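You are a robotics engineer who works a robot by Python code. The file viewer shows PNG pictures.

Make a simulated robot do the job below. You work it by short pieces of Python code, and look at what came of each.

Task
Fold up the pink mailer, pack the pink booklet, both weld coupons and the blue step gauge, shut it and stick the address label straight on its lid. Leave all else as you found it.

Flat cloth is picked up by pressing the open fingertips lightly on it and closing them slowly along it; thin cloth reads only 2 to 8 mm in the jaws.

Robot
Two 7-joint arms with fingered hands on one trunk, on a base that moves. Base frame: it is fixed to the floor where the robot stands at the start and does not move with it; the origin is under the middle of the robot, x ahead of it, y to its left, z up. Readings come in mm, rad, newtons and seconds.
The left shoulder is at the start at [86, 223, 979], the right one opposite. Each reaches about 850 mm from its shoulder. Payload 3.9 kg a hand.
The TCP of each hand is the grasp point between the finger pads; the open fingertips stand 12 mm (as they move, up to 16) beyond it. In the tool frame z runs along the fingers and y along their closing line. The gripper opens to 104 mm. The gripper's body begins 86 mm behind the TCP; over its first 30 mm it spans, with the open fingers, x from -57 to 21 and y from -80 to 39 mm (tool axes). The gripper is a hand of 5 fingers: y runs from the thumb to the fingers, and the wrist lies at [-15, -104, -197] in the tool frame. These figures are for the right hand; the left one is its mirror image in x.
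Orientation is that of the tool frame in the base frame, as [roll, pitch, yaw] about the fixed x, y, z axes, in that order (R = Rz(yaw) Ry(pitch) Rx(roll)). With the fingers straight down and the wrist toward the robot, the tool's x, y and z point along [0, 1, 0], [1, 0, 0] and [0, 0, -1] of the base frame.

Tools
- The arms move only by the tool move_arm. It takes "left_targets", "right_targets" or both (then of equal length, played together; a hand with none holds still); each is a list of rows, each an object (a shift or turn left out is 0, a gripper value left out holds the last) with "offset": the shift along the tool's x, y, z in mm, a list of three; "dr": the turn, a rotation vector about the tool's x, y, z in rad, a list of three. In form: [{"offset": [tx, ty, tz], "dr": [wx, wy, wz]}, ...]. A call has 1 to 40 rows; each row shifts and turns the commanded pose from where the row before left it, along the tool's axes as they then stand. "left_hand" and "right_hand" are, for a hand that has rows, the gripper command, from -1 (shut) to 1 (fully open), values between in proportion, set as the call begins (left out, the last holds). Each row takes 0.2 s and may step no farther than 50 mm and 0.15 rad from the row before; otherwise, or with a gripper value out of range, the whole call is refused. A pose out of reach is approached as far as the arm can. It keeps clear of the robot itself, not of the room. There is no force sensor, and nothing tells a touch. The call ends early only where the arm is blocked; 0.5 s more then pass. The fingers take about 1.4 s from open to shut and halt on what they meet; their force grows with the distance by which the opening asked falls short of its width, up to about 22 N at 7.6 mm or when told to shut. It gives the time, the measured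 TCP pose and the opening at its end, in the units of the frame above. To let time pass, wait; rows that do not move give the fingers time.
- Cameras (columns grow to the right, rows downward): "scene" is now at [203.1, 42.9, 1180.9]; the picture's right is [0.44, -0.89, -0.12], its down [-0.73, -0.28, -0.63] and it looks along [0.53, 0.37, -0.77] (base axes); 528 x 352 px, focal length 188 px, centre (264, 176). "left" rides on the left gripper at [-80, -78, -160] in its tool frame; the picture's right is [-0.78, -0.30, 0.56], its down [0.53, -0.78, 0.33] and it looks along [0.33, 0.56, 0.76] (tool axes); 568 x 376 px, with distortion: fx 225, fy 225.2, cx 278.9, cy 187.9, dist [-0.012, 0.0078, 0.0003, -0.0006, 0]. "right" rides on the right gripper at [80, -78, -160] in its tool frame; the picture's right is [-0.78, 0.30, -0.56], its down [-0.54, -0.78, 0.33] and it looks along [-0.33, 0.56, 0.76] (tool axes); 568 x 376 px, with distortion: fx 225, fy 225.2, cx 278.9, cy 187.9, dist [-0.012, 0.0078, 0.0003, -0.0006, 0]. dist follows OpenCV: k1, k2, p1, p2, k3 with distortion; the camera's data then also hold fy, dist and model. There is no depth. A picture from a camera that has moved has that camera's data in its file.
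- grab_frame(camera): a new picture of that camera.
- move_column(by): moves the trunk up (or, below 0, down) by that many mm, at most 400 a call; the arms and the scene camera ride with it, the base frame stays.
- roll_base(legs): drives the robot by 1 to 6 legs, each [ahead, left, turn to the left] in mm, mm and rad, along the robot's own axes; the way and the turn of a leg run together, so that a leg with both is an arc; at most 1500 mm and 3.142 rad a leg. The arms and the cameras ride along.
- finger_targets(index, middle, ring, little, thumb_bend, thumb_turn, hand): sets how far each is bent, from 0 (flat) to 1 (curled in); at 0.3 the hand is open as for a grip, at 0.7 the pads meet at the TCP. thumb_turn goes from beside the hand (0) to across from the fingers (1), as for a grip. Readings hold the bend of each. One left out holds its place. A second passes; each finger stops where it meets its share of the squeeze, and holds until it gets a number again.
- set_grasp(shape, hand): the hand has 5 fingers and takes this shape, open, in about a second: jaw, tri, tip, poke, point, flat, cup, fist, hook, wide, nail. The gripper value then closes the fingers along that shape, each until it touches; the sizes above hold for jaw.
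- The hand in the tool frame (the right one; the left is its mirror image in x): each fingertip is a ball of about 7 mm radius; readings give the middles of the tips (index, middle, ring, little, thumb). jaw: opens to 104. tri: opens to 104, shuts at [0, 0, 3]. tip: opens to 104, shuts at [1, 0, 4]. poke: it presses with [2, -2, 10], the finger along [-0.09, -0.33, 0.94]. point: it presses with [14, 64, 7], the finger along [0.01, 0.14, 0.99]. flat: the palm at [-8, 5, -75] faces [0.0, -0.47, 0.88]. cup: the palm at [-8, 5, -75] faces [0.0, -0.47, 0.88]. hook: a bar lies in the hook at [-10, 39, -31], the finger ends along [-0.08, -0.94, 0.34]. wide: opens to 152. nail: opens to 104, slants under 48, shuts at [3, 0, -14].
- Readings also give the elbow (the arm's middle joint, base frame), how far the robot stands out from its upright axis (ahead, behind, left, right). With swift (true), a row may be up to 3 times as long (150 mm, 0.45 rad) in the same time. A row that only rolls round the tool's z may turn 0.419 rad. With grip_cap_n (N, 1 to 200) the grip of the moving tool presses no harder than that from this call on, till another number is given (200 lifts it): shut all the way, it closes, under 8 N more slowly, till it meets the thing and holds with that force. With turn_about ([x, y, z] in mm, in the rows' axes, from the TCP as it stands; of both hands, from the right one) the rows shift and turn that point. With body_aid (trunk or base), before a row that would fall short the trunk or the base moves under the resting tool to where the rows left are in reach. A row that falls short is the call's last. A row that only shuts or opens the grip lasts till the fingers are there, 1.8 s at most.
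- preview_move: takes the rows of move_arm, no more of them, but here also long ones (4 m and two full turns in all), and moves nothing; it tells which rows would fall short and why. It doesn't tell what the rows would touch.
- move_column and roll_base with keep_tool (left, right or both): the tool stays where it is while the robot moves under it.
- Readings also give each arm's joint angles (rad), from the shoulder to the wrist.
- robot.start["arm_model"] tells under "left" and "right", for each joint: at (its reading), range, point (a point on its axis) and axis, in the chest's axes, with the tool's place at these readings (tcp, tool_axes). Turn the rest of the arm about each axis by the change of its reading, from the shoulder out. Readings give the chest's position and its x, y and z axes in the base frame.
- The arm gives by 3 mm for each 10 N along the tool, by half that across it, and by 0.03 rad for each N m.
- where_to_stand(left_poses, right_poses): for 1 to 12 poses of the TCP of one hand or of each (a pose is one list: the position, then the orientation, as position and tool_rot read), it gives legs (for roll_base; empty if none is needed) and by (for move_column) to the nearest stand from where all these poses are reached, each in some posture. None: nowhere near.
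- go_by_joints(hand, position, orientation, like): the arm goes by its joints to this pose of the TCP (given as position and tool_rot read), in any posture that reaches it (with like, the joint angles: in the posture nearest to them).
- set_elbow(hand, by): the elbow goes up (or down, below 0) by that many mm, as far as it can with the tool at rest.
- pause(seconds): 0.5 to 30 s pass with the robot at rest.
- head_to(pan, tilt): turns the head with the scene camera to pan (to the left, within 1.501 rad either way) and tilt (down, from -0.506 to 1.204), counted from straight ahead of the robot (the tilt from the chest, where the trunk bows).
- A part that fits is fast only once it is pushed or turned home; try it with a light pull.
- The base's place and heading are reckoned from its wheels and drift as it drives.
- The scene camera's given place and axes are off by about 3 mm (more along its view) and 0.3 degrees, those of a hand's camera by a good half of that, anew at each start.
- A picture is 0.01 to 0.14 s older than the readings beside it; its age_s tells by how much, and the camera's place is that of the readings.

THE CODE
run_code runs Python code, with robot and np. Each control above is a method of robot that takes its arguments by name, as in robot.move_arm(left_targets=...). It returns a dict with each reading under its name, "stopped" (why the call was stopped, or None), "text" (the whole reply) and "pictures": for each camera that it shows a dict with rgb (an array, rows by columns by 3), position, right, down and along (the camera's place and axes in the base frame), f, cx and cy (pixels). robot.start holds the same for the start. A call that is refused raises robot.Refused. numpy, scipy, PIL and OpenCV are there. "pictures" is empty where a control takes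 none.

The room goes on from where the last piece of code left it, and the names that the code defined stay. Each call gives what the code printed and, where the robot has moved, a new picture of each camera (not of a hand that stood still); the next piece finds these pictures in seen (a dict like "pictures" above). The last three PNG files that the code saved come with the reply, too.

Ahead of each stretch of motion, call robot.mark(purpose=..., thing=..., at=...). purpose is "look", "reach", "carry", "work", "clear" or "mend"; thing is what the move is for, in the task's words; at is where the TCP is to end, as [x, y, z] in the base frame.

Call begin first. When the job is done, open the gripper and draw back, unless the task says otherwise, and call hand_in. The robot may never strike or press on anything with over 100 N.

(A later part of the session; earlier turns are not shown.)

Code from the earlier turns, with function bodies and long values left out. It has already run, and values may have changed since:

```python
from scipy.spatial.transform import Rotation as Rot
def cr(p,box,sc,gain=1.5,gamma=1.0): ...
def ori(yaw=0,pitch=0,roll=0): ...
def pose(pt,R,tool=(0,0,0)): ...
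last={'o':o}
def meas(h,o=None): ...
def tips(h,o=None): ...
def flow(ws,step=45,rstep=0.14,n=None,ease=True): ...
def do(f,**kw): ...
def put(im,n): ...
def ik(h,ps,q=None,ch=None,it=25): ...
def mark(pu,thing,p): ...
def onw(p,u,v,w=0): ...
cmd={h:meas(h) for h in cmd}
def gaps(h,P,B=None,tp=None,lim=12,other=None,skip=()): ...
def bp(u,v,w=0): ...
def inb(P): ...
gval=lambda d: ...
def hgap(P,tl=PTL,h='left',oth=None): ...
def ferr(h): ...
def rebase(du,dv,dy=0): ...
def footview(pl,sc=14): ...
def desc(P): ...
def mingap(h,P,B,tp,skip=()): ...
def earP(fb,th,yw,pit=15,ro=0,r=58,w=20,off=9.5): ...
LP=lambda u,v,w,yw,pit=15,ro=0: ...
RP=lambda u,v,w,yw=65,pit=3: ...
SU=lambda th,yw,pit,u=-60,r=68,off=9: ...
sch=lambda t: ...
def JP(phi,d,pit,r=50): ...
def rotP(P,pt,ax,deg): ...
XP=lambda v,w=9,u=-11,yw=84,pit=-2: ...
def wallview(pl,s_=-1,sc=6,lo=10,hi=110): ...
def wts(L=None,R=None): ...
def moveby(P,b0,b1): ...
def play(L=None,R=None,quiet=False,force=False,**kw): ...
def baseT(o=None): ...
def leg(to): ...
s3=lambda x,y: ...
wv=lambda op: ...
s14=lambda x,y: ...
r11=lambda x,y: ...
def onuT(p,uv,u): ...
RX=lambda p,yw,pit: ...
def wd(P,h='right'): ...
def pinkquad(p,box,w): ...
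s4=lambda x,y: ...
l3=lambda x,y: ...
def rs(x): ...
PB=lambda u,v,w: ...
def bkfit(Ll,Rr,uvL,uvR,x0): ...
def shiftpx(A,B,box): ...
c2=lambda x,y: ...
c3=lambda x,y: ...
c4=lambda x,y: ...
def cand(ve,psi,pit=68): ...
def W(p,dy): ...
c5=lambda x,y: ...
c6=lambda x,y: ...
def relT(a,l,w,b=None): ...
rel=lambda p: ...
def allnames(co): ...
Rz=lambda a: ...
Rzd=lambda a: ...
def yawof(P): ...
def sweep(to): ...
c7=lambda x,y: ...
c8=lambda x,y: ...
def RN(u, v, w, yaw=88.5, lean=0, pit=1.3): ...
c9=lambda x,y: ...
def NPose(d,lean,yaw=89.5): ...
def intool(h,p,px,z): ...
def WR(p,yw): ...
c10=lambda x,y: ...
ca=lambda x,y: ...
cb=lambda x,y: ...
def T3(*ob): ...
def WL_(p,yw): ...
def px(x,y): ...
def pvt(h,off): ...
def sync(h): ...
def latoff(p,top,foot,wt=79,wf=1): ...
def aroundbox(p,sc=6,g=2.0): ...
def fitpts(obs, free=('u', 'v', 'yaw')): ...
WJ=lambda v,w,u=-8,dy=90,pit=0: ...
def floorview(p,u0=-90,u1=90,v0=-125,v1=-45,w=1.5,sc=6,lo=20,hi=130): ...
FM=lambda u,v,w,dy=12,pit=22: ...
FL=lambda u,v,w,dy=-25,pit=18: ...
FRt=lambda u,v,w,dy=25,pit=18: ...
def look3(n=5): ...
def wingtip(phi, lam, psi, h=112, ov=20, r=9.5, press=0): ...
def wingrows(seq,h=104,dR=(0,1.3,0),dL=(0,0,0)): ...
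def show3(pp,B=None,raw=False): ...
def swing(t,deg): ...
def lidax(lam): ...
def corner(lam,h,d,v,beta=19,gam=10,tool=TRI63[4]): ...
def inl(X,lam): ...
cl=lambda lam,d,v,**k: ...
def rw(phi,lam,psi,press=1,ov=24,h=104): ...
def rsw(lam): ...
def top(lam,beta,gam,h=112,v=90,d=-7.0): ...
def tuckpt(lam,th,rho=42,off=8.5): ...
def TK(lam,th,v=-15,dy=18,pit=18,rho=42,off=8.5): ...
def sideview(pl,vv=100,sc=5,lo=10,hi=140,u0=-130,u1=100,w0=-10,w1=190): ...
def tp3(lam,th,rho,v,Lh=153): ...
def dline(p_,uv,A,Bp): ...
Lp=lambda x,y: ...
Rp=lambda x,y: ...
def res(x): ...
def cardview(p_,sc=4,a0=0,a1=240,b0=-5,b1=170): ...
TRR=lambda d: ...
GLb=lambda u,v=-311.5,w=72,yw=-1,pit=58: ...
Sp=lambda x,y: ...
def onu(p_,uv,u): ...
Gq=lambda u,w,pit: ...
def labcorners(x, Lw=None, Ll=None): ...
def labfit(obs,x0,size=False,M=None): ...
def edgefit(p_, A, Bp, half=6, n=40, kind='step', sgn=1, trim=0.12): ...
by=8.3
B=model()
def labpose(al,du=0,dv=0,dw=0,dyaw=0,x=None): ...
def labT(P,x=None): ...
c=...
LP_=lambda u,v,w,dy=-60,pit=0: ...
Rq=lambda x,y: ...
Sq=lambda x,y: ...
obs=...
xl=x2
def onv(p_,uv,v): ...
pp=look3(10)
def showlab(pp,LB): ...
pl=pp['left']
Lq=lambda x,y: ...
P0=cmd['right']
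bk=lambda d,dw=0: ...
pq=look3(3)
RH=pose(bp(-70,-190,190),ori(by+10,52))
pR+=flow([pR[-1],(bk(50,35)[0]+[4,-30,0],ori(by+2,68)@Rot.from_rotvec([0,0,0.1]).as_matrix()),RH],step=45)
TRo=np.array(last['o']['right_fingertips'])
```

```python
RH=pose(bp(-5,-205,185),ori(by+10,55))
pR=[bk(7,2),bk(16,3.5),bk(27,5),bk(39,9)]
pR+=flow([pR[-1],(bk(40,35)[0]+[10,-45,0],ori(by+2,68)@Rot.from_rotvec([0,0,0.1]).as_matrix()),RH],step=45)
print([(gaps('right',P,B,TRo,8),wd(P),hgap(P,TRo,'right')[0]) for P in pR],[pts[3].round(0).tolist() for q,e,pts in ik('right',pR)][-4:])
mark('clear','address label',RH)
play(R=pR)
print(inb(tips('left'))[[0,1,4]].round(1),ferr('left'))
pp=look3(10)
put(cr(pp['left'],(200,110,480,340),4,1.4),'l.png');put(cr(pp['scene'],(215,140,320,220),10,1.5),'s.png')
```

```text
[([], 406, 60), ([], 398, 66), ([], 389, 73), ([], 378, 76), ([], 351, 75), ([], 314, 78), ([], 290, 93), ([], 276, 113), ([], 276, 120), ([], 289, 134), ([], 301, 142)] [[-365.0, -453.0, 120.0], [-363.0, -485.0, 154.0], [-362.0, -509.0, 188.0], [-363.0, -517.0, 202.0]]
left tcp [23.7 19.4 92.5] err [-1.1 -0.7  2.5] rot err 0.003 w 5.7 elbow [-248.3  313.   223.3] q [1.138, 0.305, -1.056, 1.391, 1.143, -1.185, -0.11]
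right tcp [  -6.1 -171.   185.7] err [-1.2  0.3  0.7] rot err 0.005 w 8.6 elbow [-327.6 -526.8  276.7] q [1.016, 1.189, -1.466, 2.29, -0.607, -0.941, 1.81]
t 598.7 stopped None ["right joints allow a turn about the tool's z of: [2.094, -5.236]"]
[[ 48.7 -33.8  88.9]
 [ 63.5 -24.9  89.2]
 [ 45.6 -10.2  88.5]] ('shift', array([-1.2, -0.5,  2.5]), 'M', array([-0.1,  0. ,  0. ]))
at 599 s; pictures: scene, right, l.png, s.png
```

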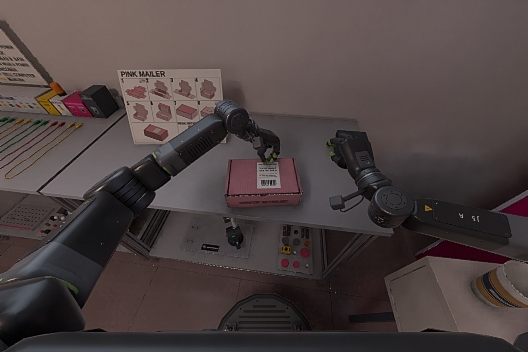

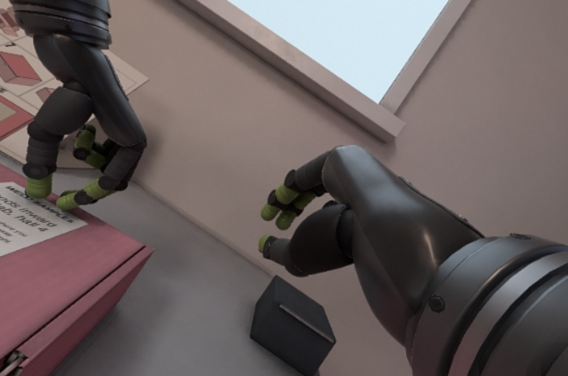

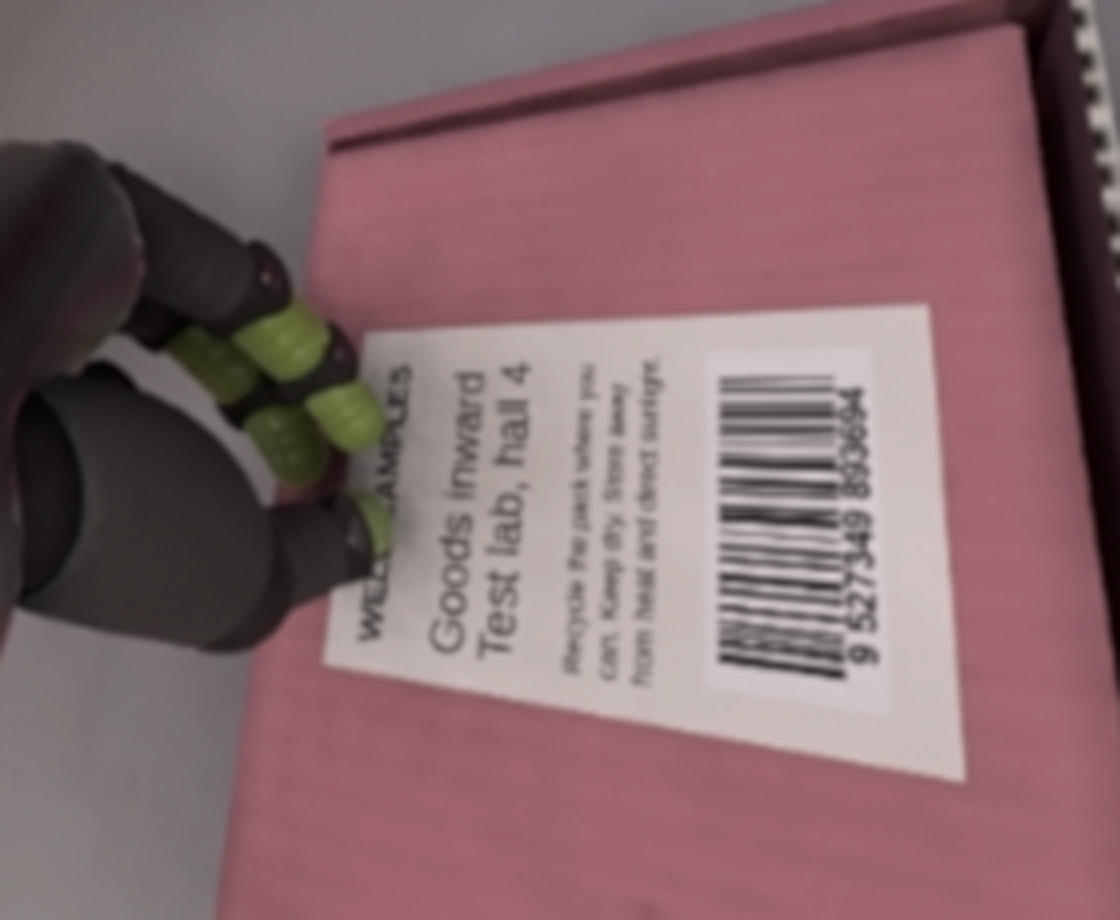

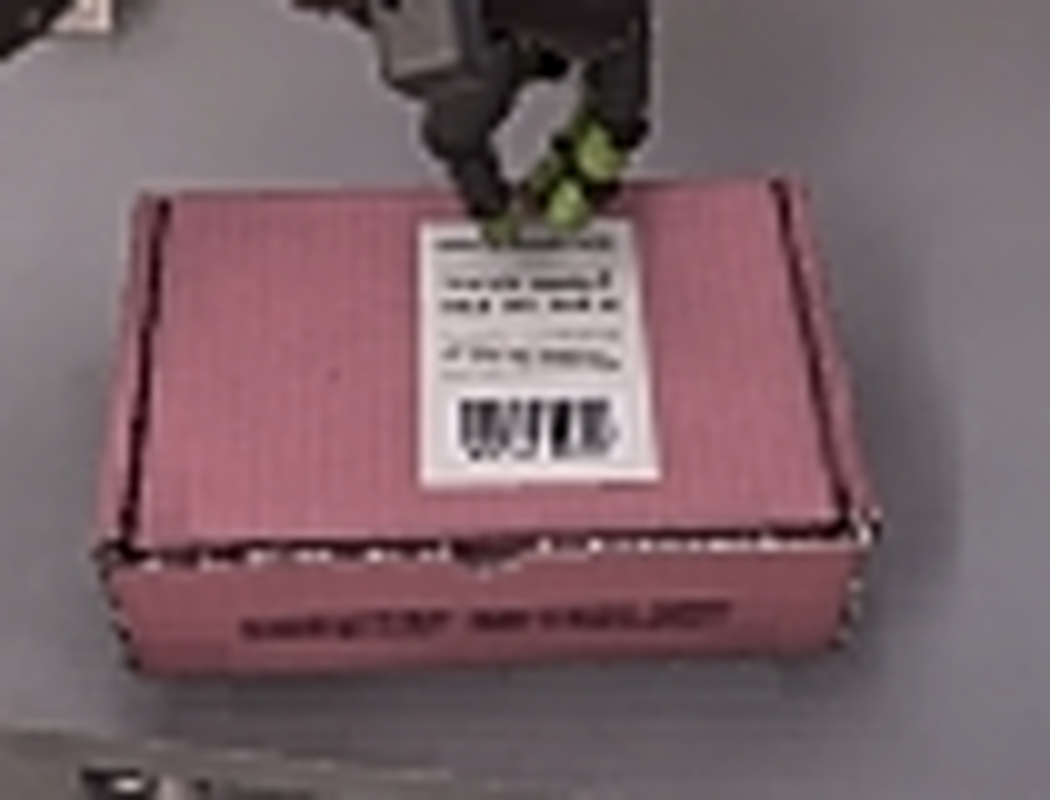

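```python
pl=pp['left'];Lq=lambda x,y:(200+x/4,110+y/4)
def lidz(u): return 76.5+u*0.016
def onlid(p_,uv,dw=0):
    X=onw(p_,*uv,77)
    for k in range(3): X=onw(p_,*uv,lidz(inb(X)[0])+dw)
    return inb(X)
Q={k:onlid(pl,Lq(*q),0.5) for k,q in dict(FL=(322,662),FR=(363,334),NR=(929,304),NL=(967,781)).items()};print({k:v.round(1).tolist() for k,v in Q.items()})
E={k:onlid(pl,Lq(*q)) for k,q in dict(BR=(329,153),BL=(217,918),FR=(1021,27),Fm=(1110,650)).items()};print({k:v.round(1).tolist() for k,v in E.items()})
an=lambda a,b:round(np.degrees(np.arctan2(b[1]-a[1],b[0]-a[0])),2)
print('label sides',an(Q['NL'],Q['FL']),an(Q['NR'],Q['FR']),'ends',an(Q['NR'],Q['NL'])-90,an(Q['FR'],Q['FL'])-90)
print('lid side',an(E['FR'],E['BR']),'back',an(E['BR'],E['BL'])-90,'front',an(E['FR'],E['Fm'])-90)
put(cr(pp['right'],(0,160,170,376),5,1.8),'r.png')
```

```text
{'FL': [58.7, 16.7, 77.9], 'FR': [58.3, -58.5, 77.9], 'NR': [-56.1, -57.1, 76.1], 'NL': [-55.5, 17.7, 76.1]}
{'BR': [76.4, -112.0, 77.7], 'BL': [77.4, 70.1, 77.7], 'FR': [-73.7, -109.3, 75.3], 'Fm': [-73.8, -2.9, 75.3]}
label sides -0.54 -0.72 ends -0.480000000000004 -0.3400000000000034
lid side -1.01 back -0.3100000000000023 front 0.060000000000002274
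at 599 s; pictures: r.png
```

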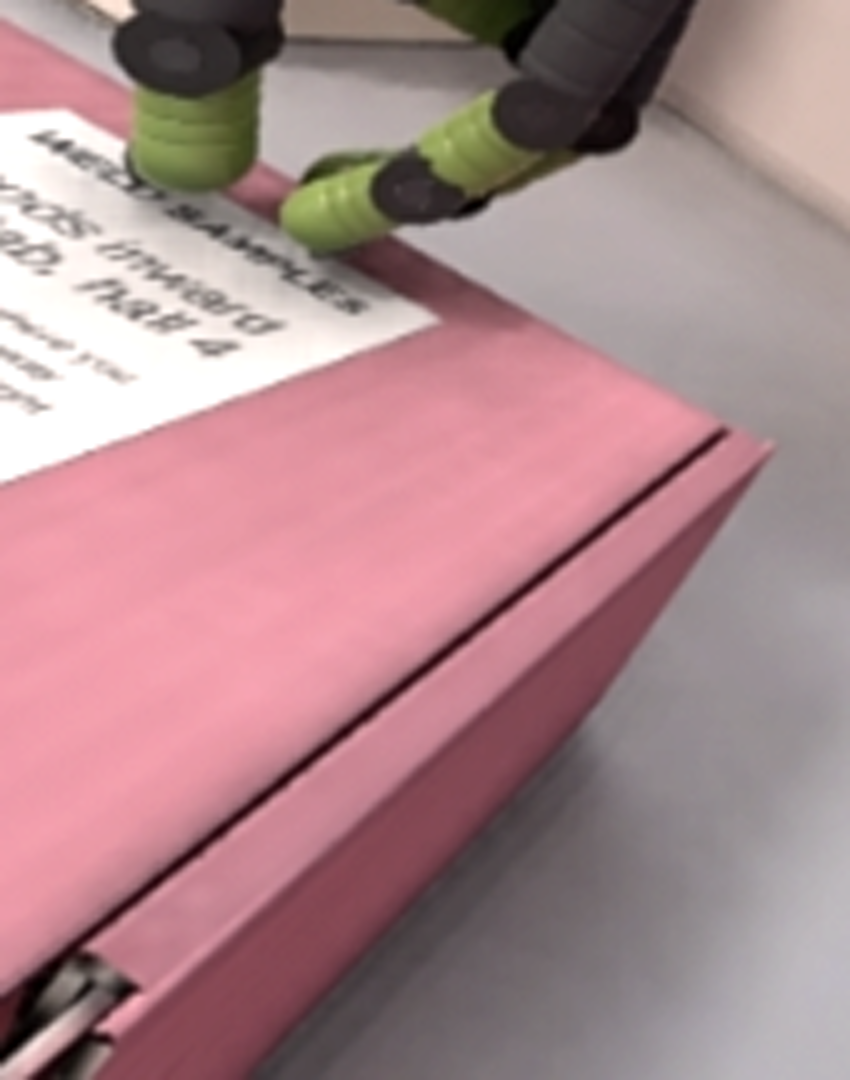

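```python
pL0=pp['left']
mark('work','address label',LP_(2,-20,81))
play(L=[LP_(52,-20,86),LP_(52,-20,82),LP_(52,-20,82),LP_(52,-20,82)],quiet=True)
print(inb(tips('left'))[[0,1,4]].round(1),ferr('left'))
play(L=[LP_(52,-20,89),LP_(47,-20,97),LP_(25,-20,100,-66),LP_(4,-20,96,-72),LP_(1,-20,88,-72),LP_(1,-20,83,-72),LP_(1,-20,79.5,-72),LP_(1,-20,79.5,-72),LP_(1,-20,79.5,-72),LP_(1,-20,79.5,-72)],quiet=True)
print(inb(tips('left'))[[0,1,4]].round(1),ferr('left'))
pp=look3(10)
put(cr(pp['left'],(180,90,460,340),4,1.4),'l.png');put(cr(pp['right'],(0,160,170,376),5,1.8),'r.png')
def labang(p_):
    r={}
    for nm,A,Bq,sg in(('L',bp(-56,17.3,76.3),bp(58,17,78),-1),('R',bp(-56,-57.5,76.3),bp(58,-58.3,78),1),('N',bp(-56,17,76.2),bp(-56,-57,76.2),1),('F',bp(58.5,17,78),bp(58.5,-58,78),-1)):
        try: r[nm]=edgefit(p_,A,Bq,kind='green',sgn=sg,half=5)
        except Exception as e: r[nm]=None
    return r
print(labang(pL0));print(labang(pp['left']))
```

```text
[[ 49.4 -35.6  83.8]
 [ 64.2 -26.8  84.2]
 [ 45.9 -12.2  83.7]] ('shift', array([-0.5, -2.3,  5.4]), 'M', array([-0.1, -0. , -0.1]))
[[ -4.1 -35.6  82.8]
 [ 12.8 -30.4  83.2]
 [ -1.2 -16.6  83.1]] ('shift', array([ 0.5, -4.5,  6.3]), 'M', array([-0.4, -0.2,  0. ]))
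{'L': (np.float64(7.82), array([ 1. , 17.5, 77.2]), np.float64(0.05)), 'R': (np.float64(7.32), array([  1. , -57.9,  77.2]), np.float64(0.08)), 'N': (np.float64(-82.3), array([-55.8, -20. ,  76.2]), np.float64(0.05)), 'F': (np.float64(-78.93), array([ 58.3, -20.5,  78. ]), np.float64(2.39))}
{'L': (np.float64(7.76), array([ 1. , 18.1, 77.2]), np.float64(0.06)), 'R': (np.float64(5.76), array([  1. , -58.3,  77.2]), np.float64(1.3)), 'N': (np.float64(-82.23), array([-56.6, -20. ,  76.2]), np.float64(0.06)), 'F': (np.float64(-81.67), array([ 59.6, -20.5,  78. ]), np.float64(1.93))}
at 602 s; pictures: scene, left, l.png, r.png
```

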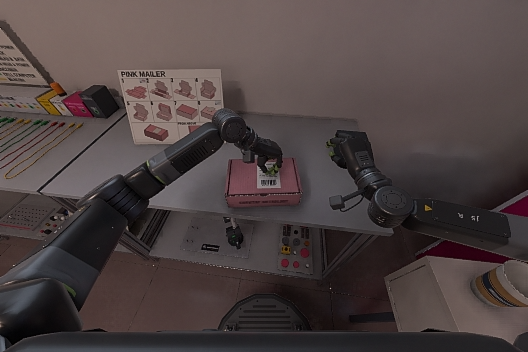

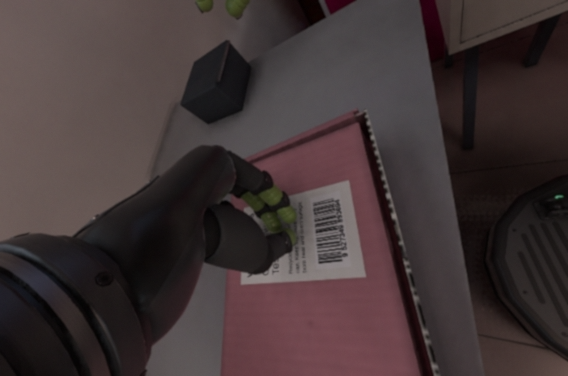

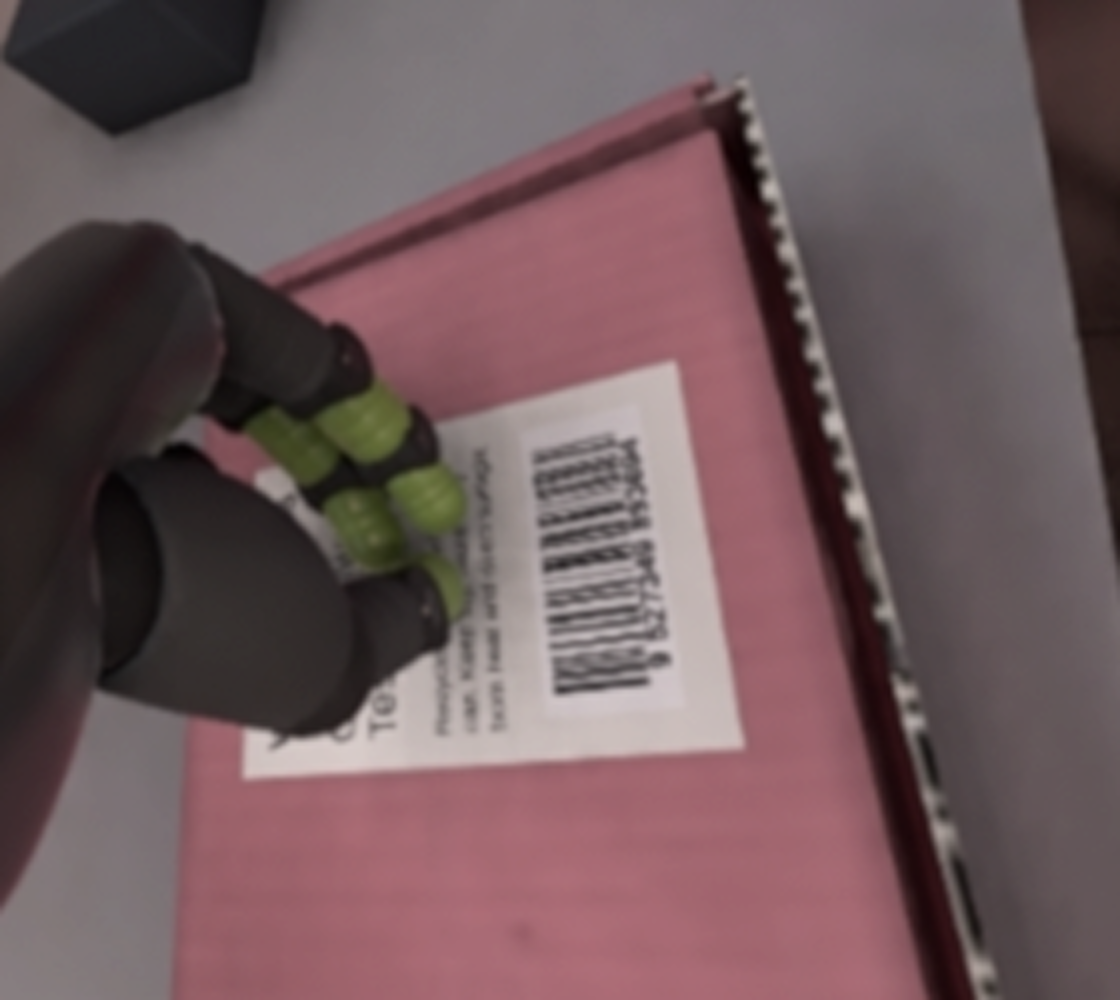

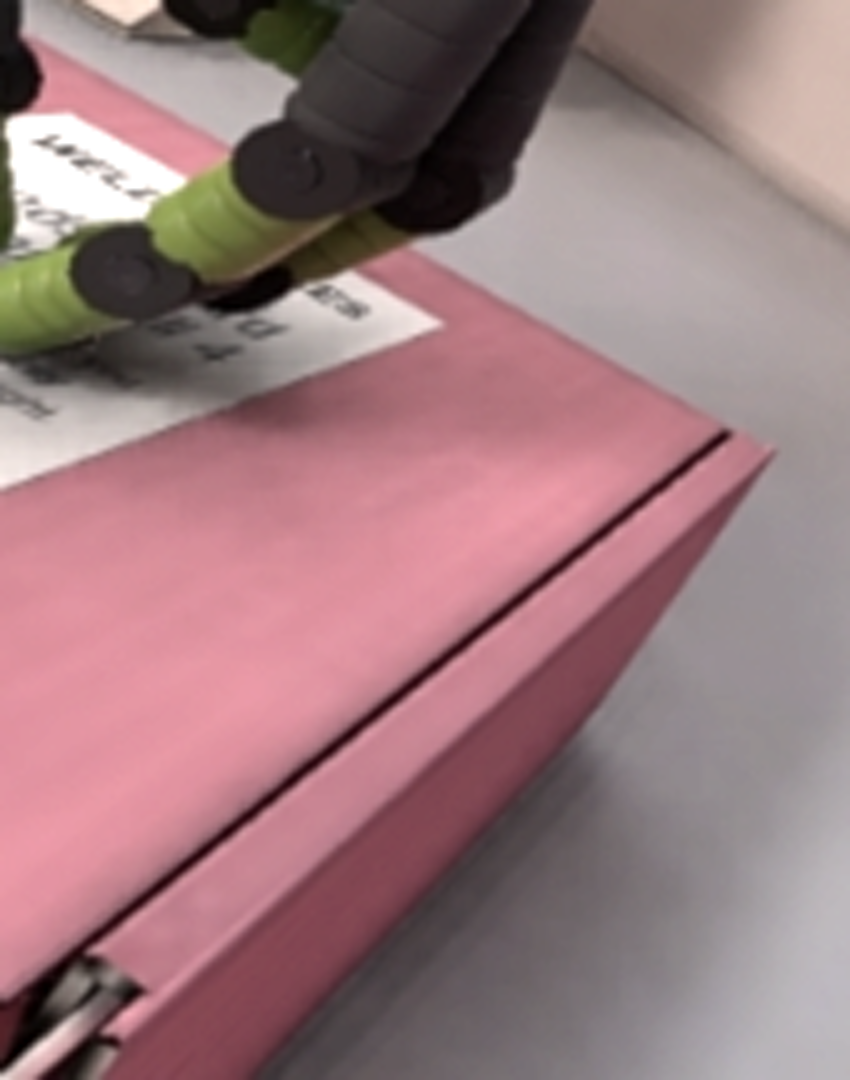

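```python
mark('work','address label',LP_(-39,-19,80,-88))
play(L=[LP_(1,-20,88,-72),LP_(-4,-20,96,-74),LP_(-22,-19,98,-81),LP_(-37,-19,94,-88),LP_(-39,-19,87,-88),LP_(-39,-19,82,-88)][:2],quiet=True)
play(L=[LP_(-22,-19,98,-81),LP_(-37,-19,94,-88),LP_(-39,-19,87,-88),LP_(-39,-19,82,-88)]+[LP_(-39,-19,79.5,-88)]*4,left_hand=gval(54),quiet=True)
print(inb(tips('left'))[[0,1,4]].round(1),ferr('left'))
pA=look3(8)
play(L=[LP_(-39,-19,82.5,-88),LP_(-34,-19,82.5,-88),LP_(-28,-19,82.7,-88)],quiet=True)
print(inb(tips('left'))[[0,1,4]].round(1),ferr('left'))
pB=look3(8)
for x in(pA,pB):
    r=labang(x['left']);print(r['L'],r['N'],'lid front',edgefit(x['left'],bp(-75,70,75.3),bp(-75,-90,75.3),kind='lum',sgn=1))
put(np.hstack([cr(x['left'],(180,100,380,320),4,1.4) for x in(pA,pB)]),'l.png');put(np.hstack([cr(x['right'],(0,160,170,376),4,1.8) for x in(pA,pB)]),'r.png')
```

```text
[[-48.  -48.   81.4]
 [-31.1 -45.5  81.3]
 [-40.4   8.2  82.1]] ('shift', array([-1.5, -0.9,  5.9]), 'M', array([ 0.1, -0.3, -0.1]))
[[-36.5 -48.   82.8]
 [-21.  -46.3  82.1]
 [-31.7   5.6  83. ]] ('shift', array([-1.4, -2.2,  3.2]), 'M', array([-0.1, -0. , -0.2]))
(np.float64(7.5), array([ 1. , 18.2, 77.2]), np.float64(0.13)) (np.float64(-82.22), array([-56.8, -20. ,  76.2]), np.float64(0.07)) lid front (np.float64(-81.63), array([-75.3, -10. ,  75.3]), np.float64(0.17))
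(np.float64(7.69), array([ 1. , 18.8, 77.2]), np.float64(0.06)) (np.float64(-82.12), array([-55.2, -20. ,  76.2]), np.float64(0.06)) lid front (np.float64(-81.41), array([-73.9, -10. ,  75.3]), np.float64(0.25))
at 607 s; pictures: scene, left, l.png, r.png
```

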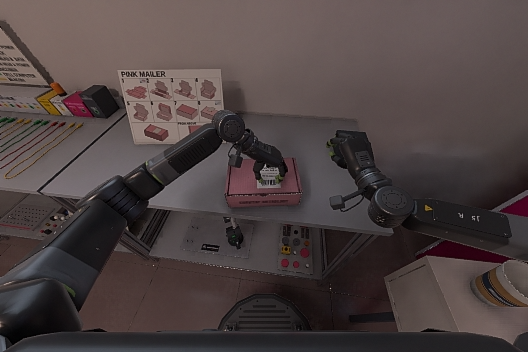

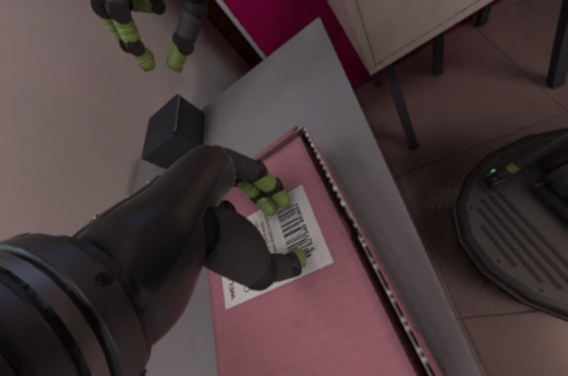

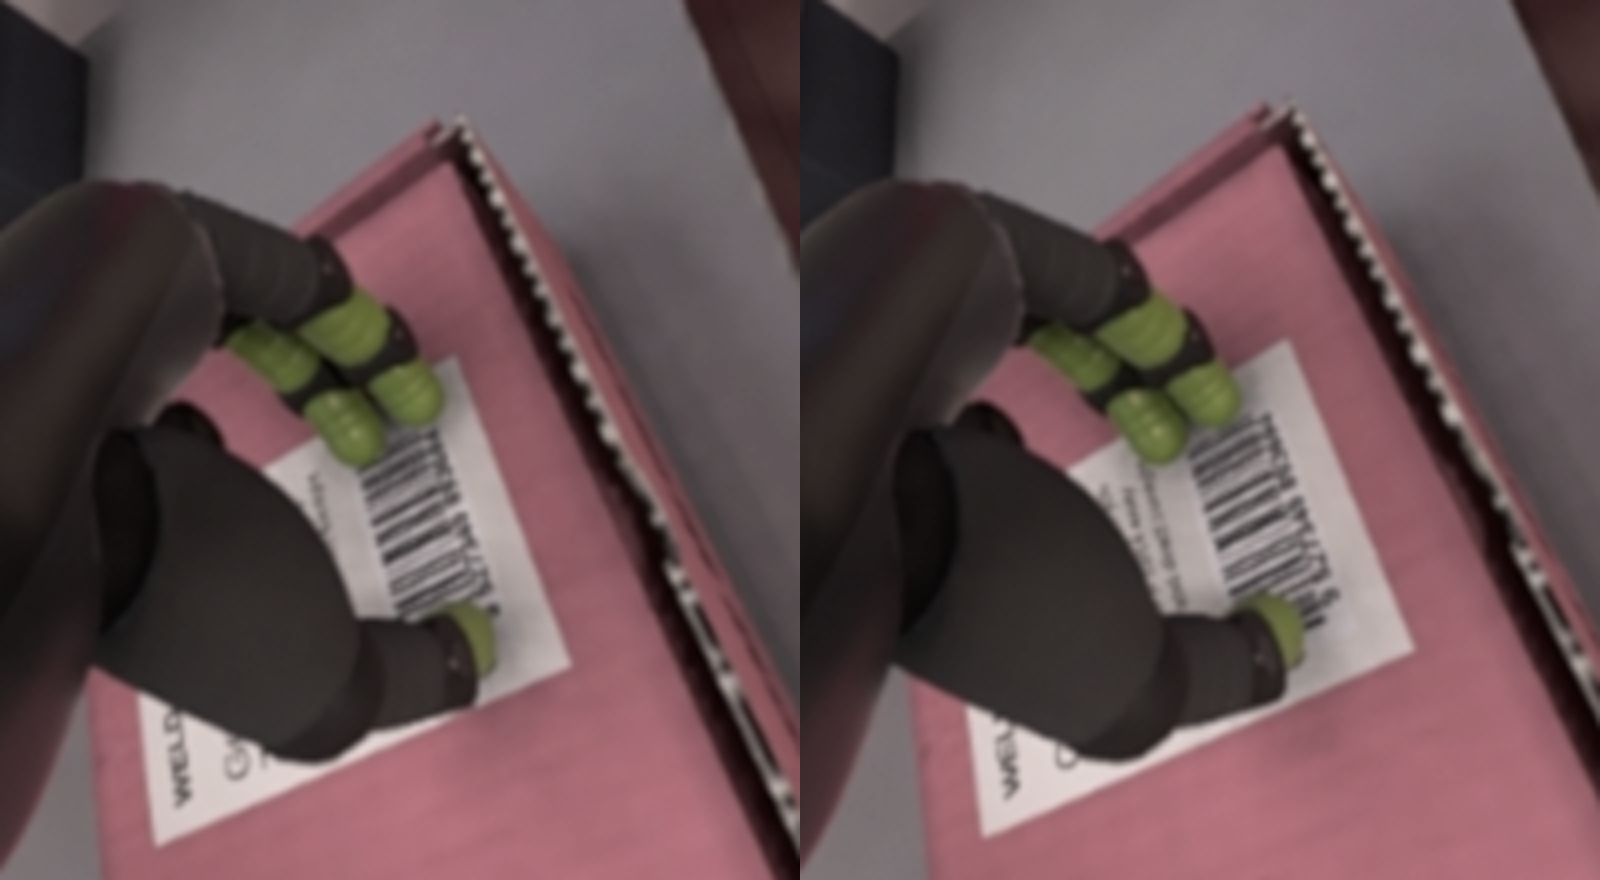

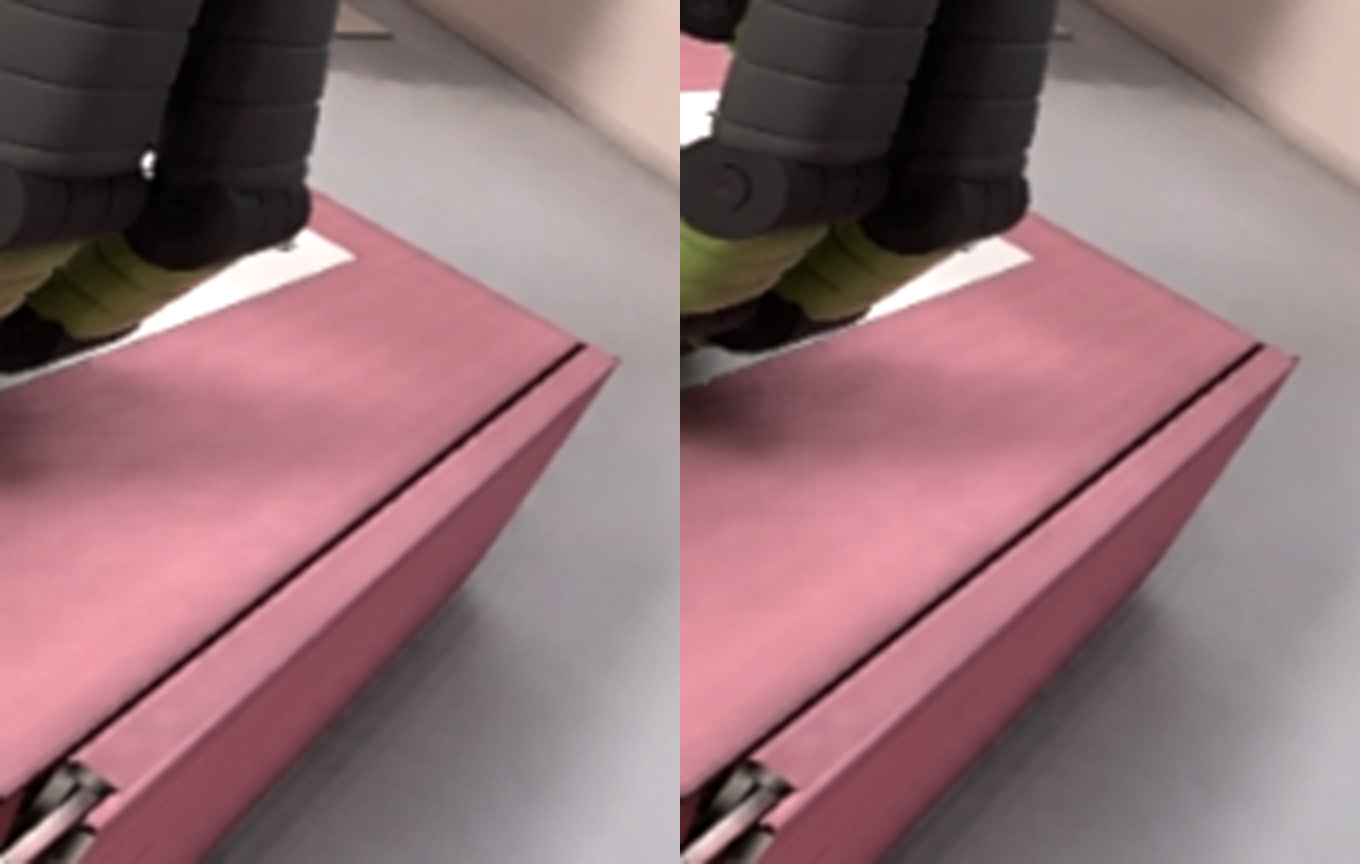

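```python
mark('work','address label',LP_(44,-19,83,-88))
play(L=[LP_(u,-19,82.4+(u+28)*0.014,-88) for u in(-18,-6,6,18,30,39,44)]+[LP_(44,-19,81.5,-88)]*2,quiet=True)
print(inb(tips('left'))[[0,1,4]].round(1),ferr('left'))
LH=LP_(-20,175,200,-45,12)
pL=flow([cmd['left'],LP_(43,-15,105,-88),LP_(20,60,165,-72,4),LH],step=45)
mark('clear','pink mailer',LH)
play(L=pL,R=[cmd['right']]*len(pL),left_hand=1,right_hand=1,grip_cap_n=200)
pp=look3(12);pE=pp
put(cr(pp['scene'],(215,140,320,220),10,1.5),'s.png');put(cr(pp['left'],(280,60,568,376),3,1.6),'l.png');put(cr(pp['right'],(0,140,190,376),4,1.8),'r.png')
```

```text
[[ 36.9 -46.1  85.3]
 [ 53.4 -45.9  84.4]
 [ 42.1   8.1  84.8]] ('shift', array([-0. , -0.3,  6.9]), 'M', array([-0.1, -0.1, -0.2]))
left tcp [-75.8 204.2 199. ] err [-1.2  1.7 -1. ] rot err 0.006 w 98.1 elbow [-397.4  482.1  257.3] q [0.977, 0.998, -0.74, 2.042, 1.312, -1.129, 0.126]
right tcp [  -6.3 -171.3  185.6] err [-1.4 -0.1  0.6] rot err 0.008 w 98.6 elbow [-327.8 -528.2  276. ] q [1.016, 1.19, -1.464, 2.285, -0.607, -0.935, 1.813]
t 612.0 stopped None ["left joints allow a turn about the tool's z of: [3.142, -2.618]", "right joints allow a turn about the tool's z of: [2.094, -5.236]"]
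at 612 s; pictures: scene, right, left, s.png, l.png, r.png
```

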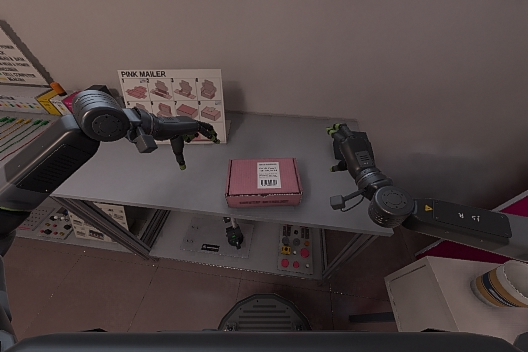

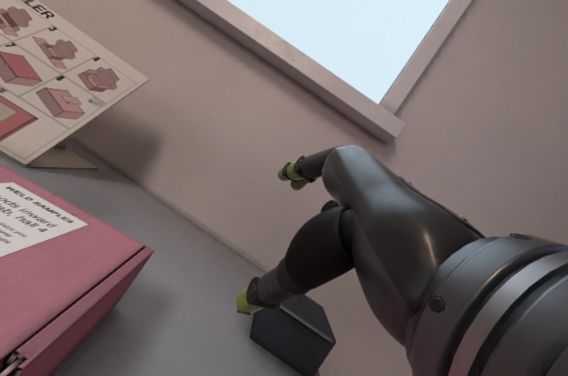

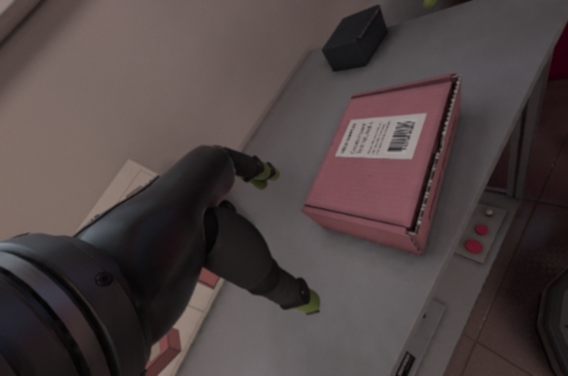

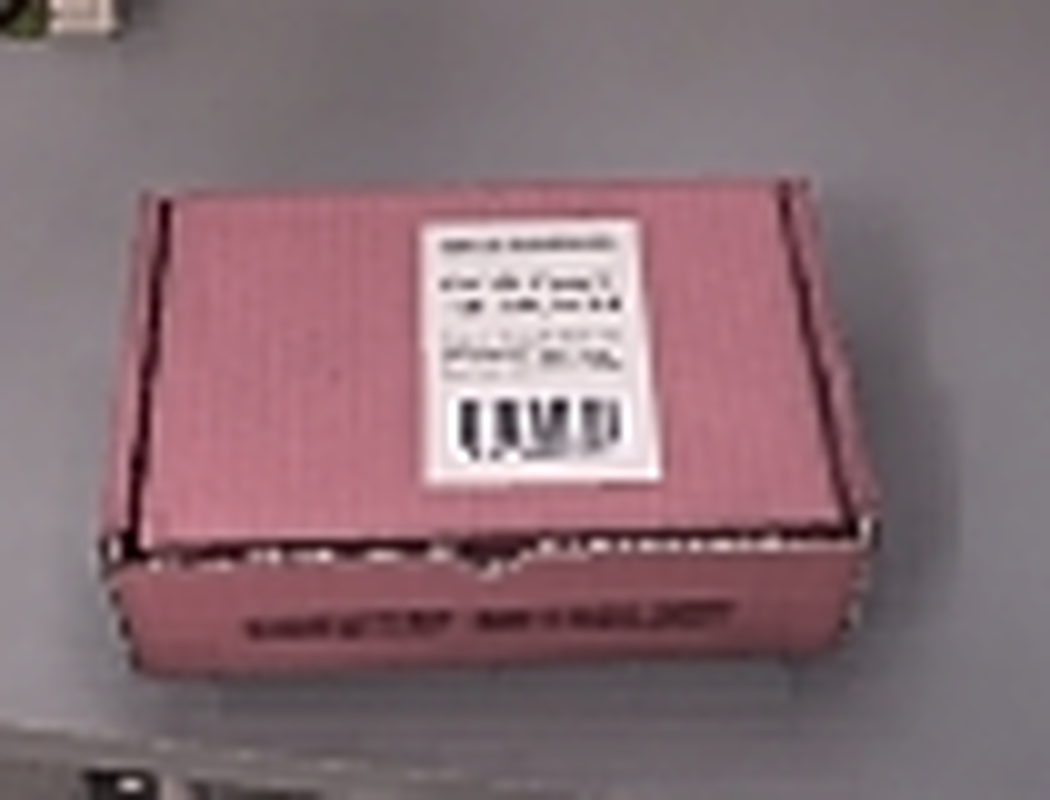

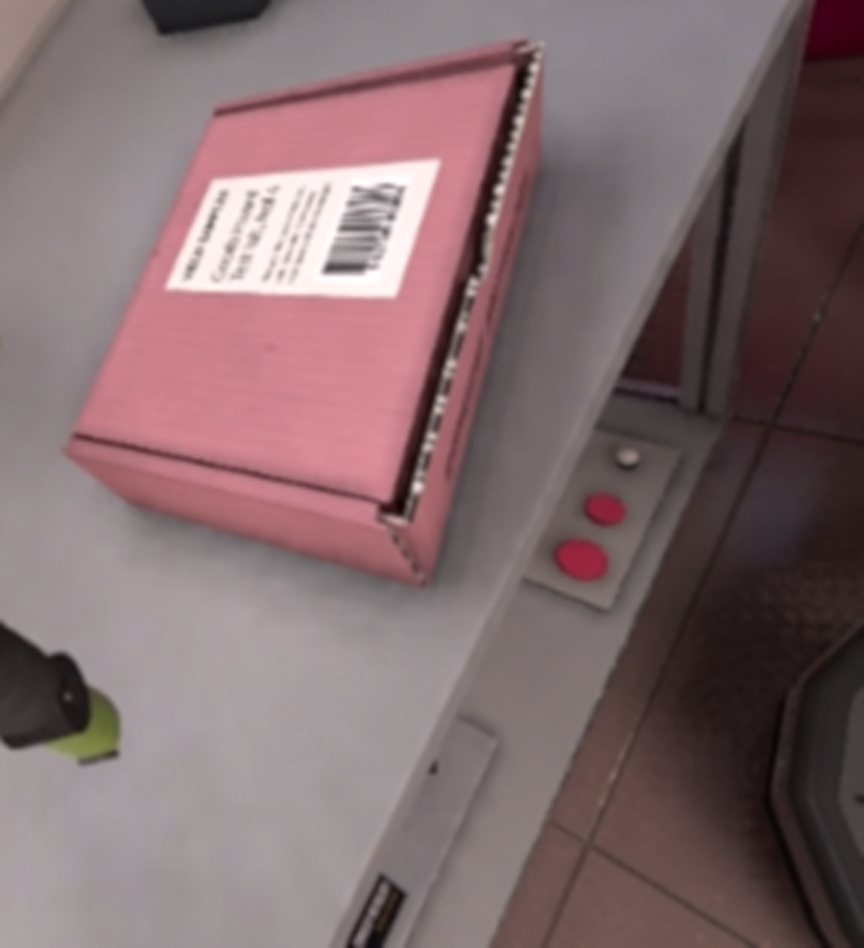

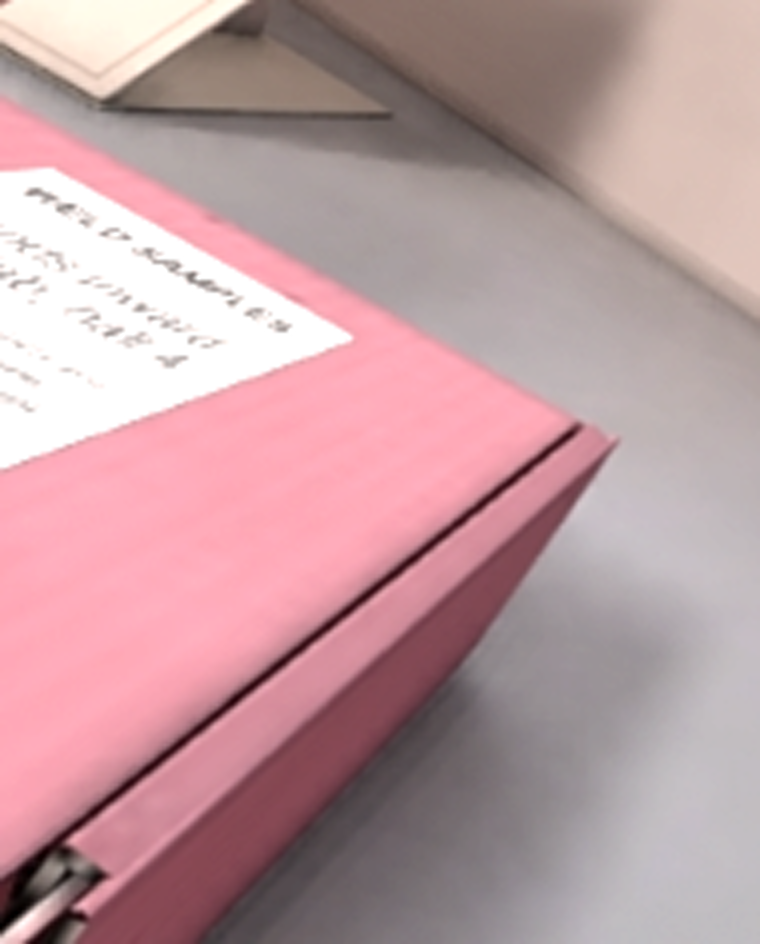

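```python
do('pause',seconds=25)
pp=look3(12)
put(np.hstack([cr(x['left'],(290,60,480,270),4,1.6) for x in(pE,pp)]),'l.png')
for x in(pE,pp):
    r=labang(x['left']);print({k:(v[0],v[1].tolist()) for k,v in r.items()},'\n lid front',edgefit(x['left'],bp(-75,100,75.3),bp(-75,-100,75.3),kind='lum',sgn=1),'back',edgefit(x['left'],bp(77,100,77.7),bp(77,-100,77.7),kind='pink',sgn=-1))
put(cr(pp['scene'],(0,0,528,352),2.5,1.6),'s.png')
```

```text
{'L': (np.float64(7.16), [1.0, 19.3, 77.2]), 'R': (np.float64(6.9), [1.0, -57.1, 77.2]), 'N': (np.float64(-82.27), [-57.2, -20.0, 76.2]), 'F': (np.float64(-82.14), [58.1, -20.5, 78.0])} 
 lid front (np.float64(-81.52), array([-75.9,  -0. ,  75.3]), np.float64(0.11)) back (np.float64(-81.56), array([78.1, -0. , 77.7]), np.float64(0.2))
{'L': (np.float64(7.09), [1.0, 19.3, 77.2]), 'R': (np.float64(6.84), [1.0, -57.0, 77.2]), 'N': (np.float64(-82.21), [-57.1, -20.0, 76.2]), 'F': (np.float64(-82.17), [58.0, -20.5, 78.0])} 
 lid front (np.float64(-81.51), array([-75.9,  -0. ,  75.3]), np.float64(0.1)) back (np.float64(-81.59), array([78. ,  0. , 77.7]), np.float64(0.25))
at 637 s; pictures: scene, l.png, s.png
```

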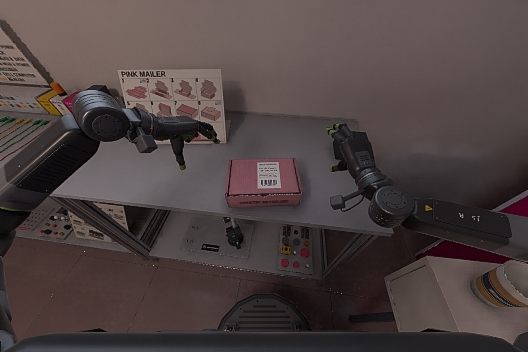

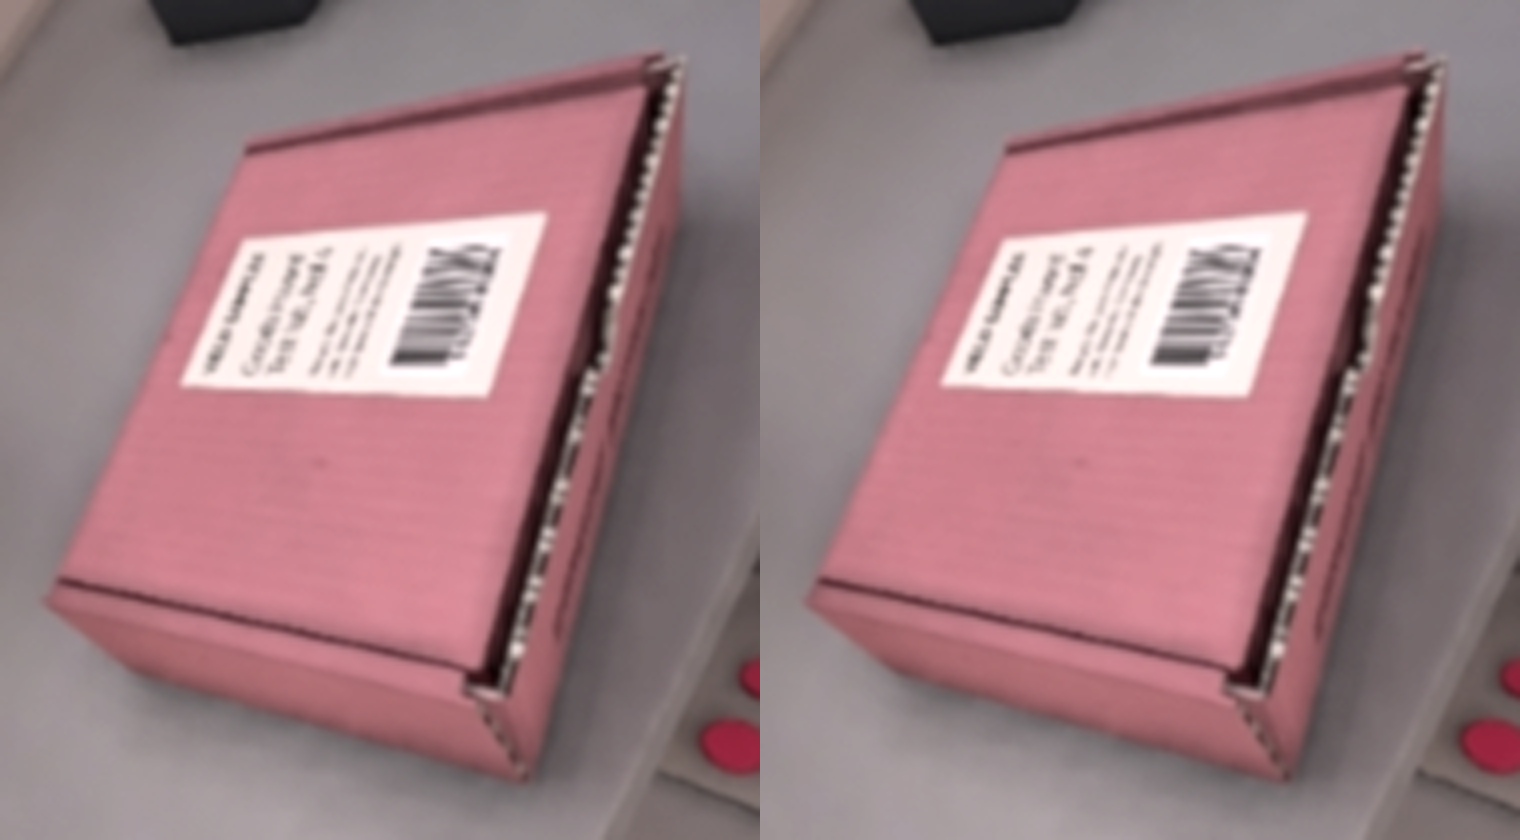

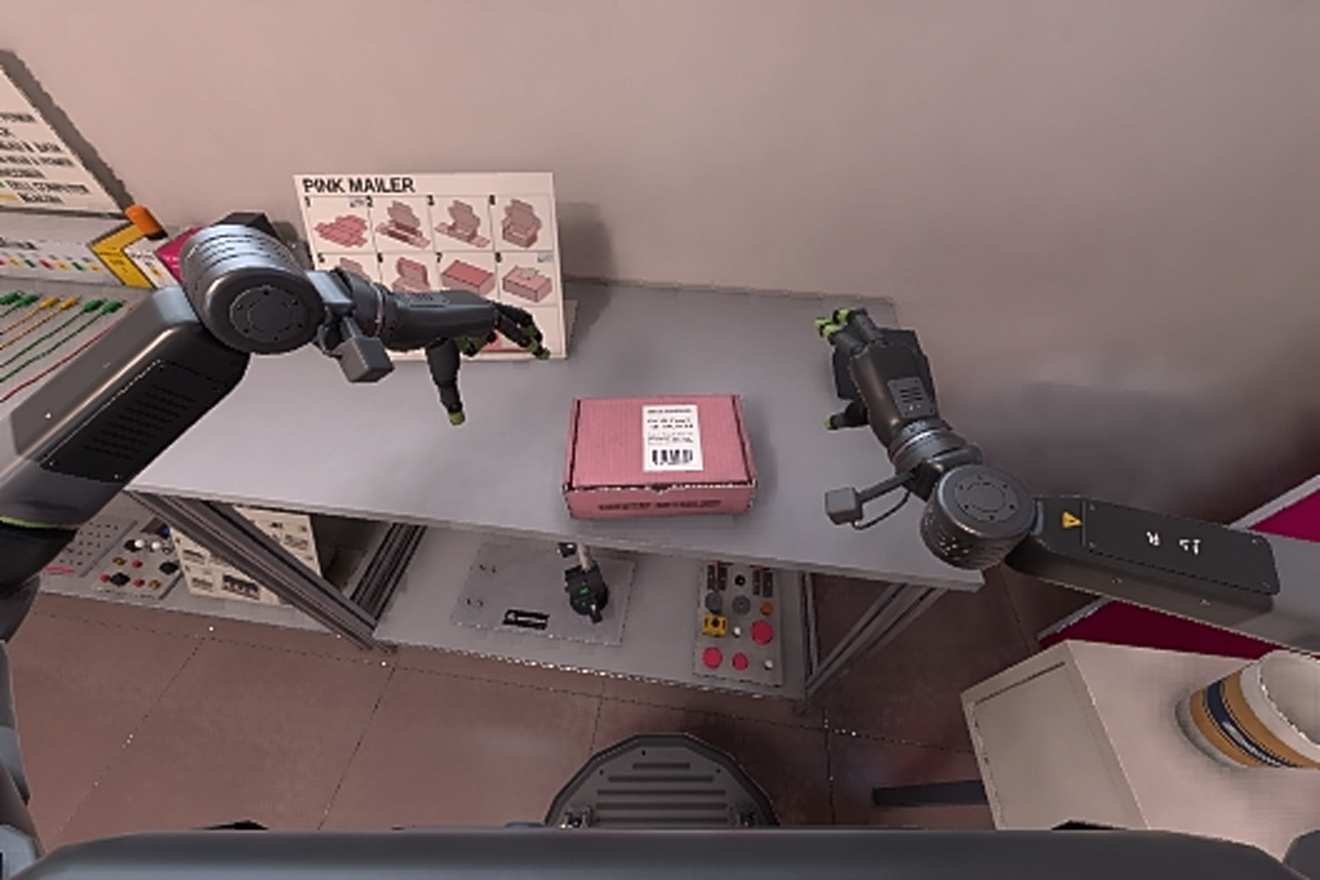

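Request:
hand_in()

```text
Handed in.
```

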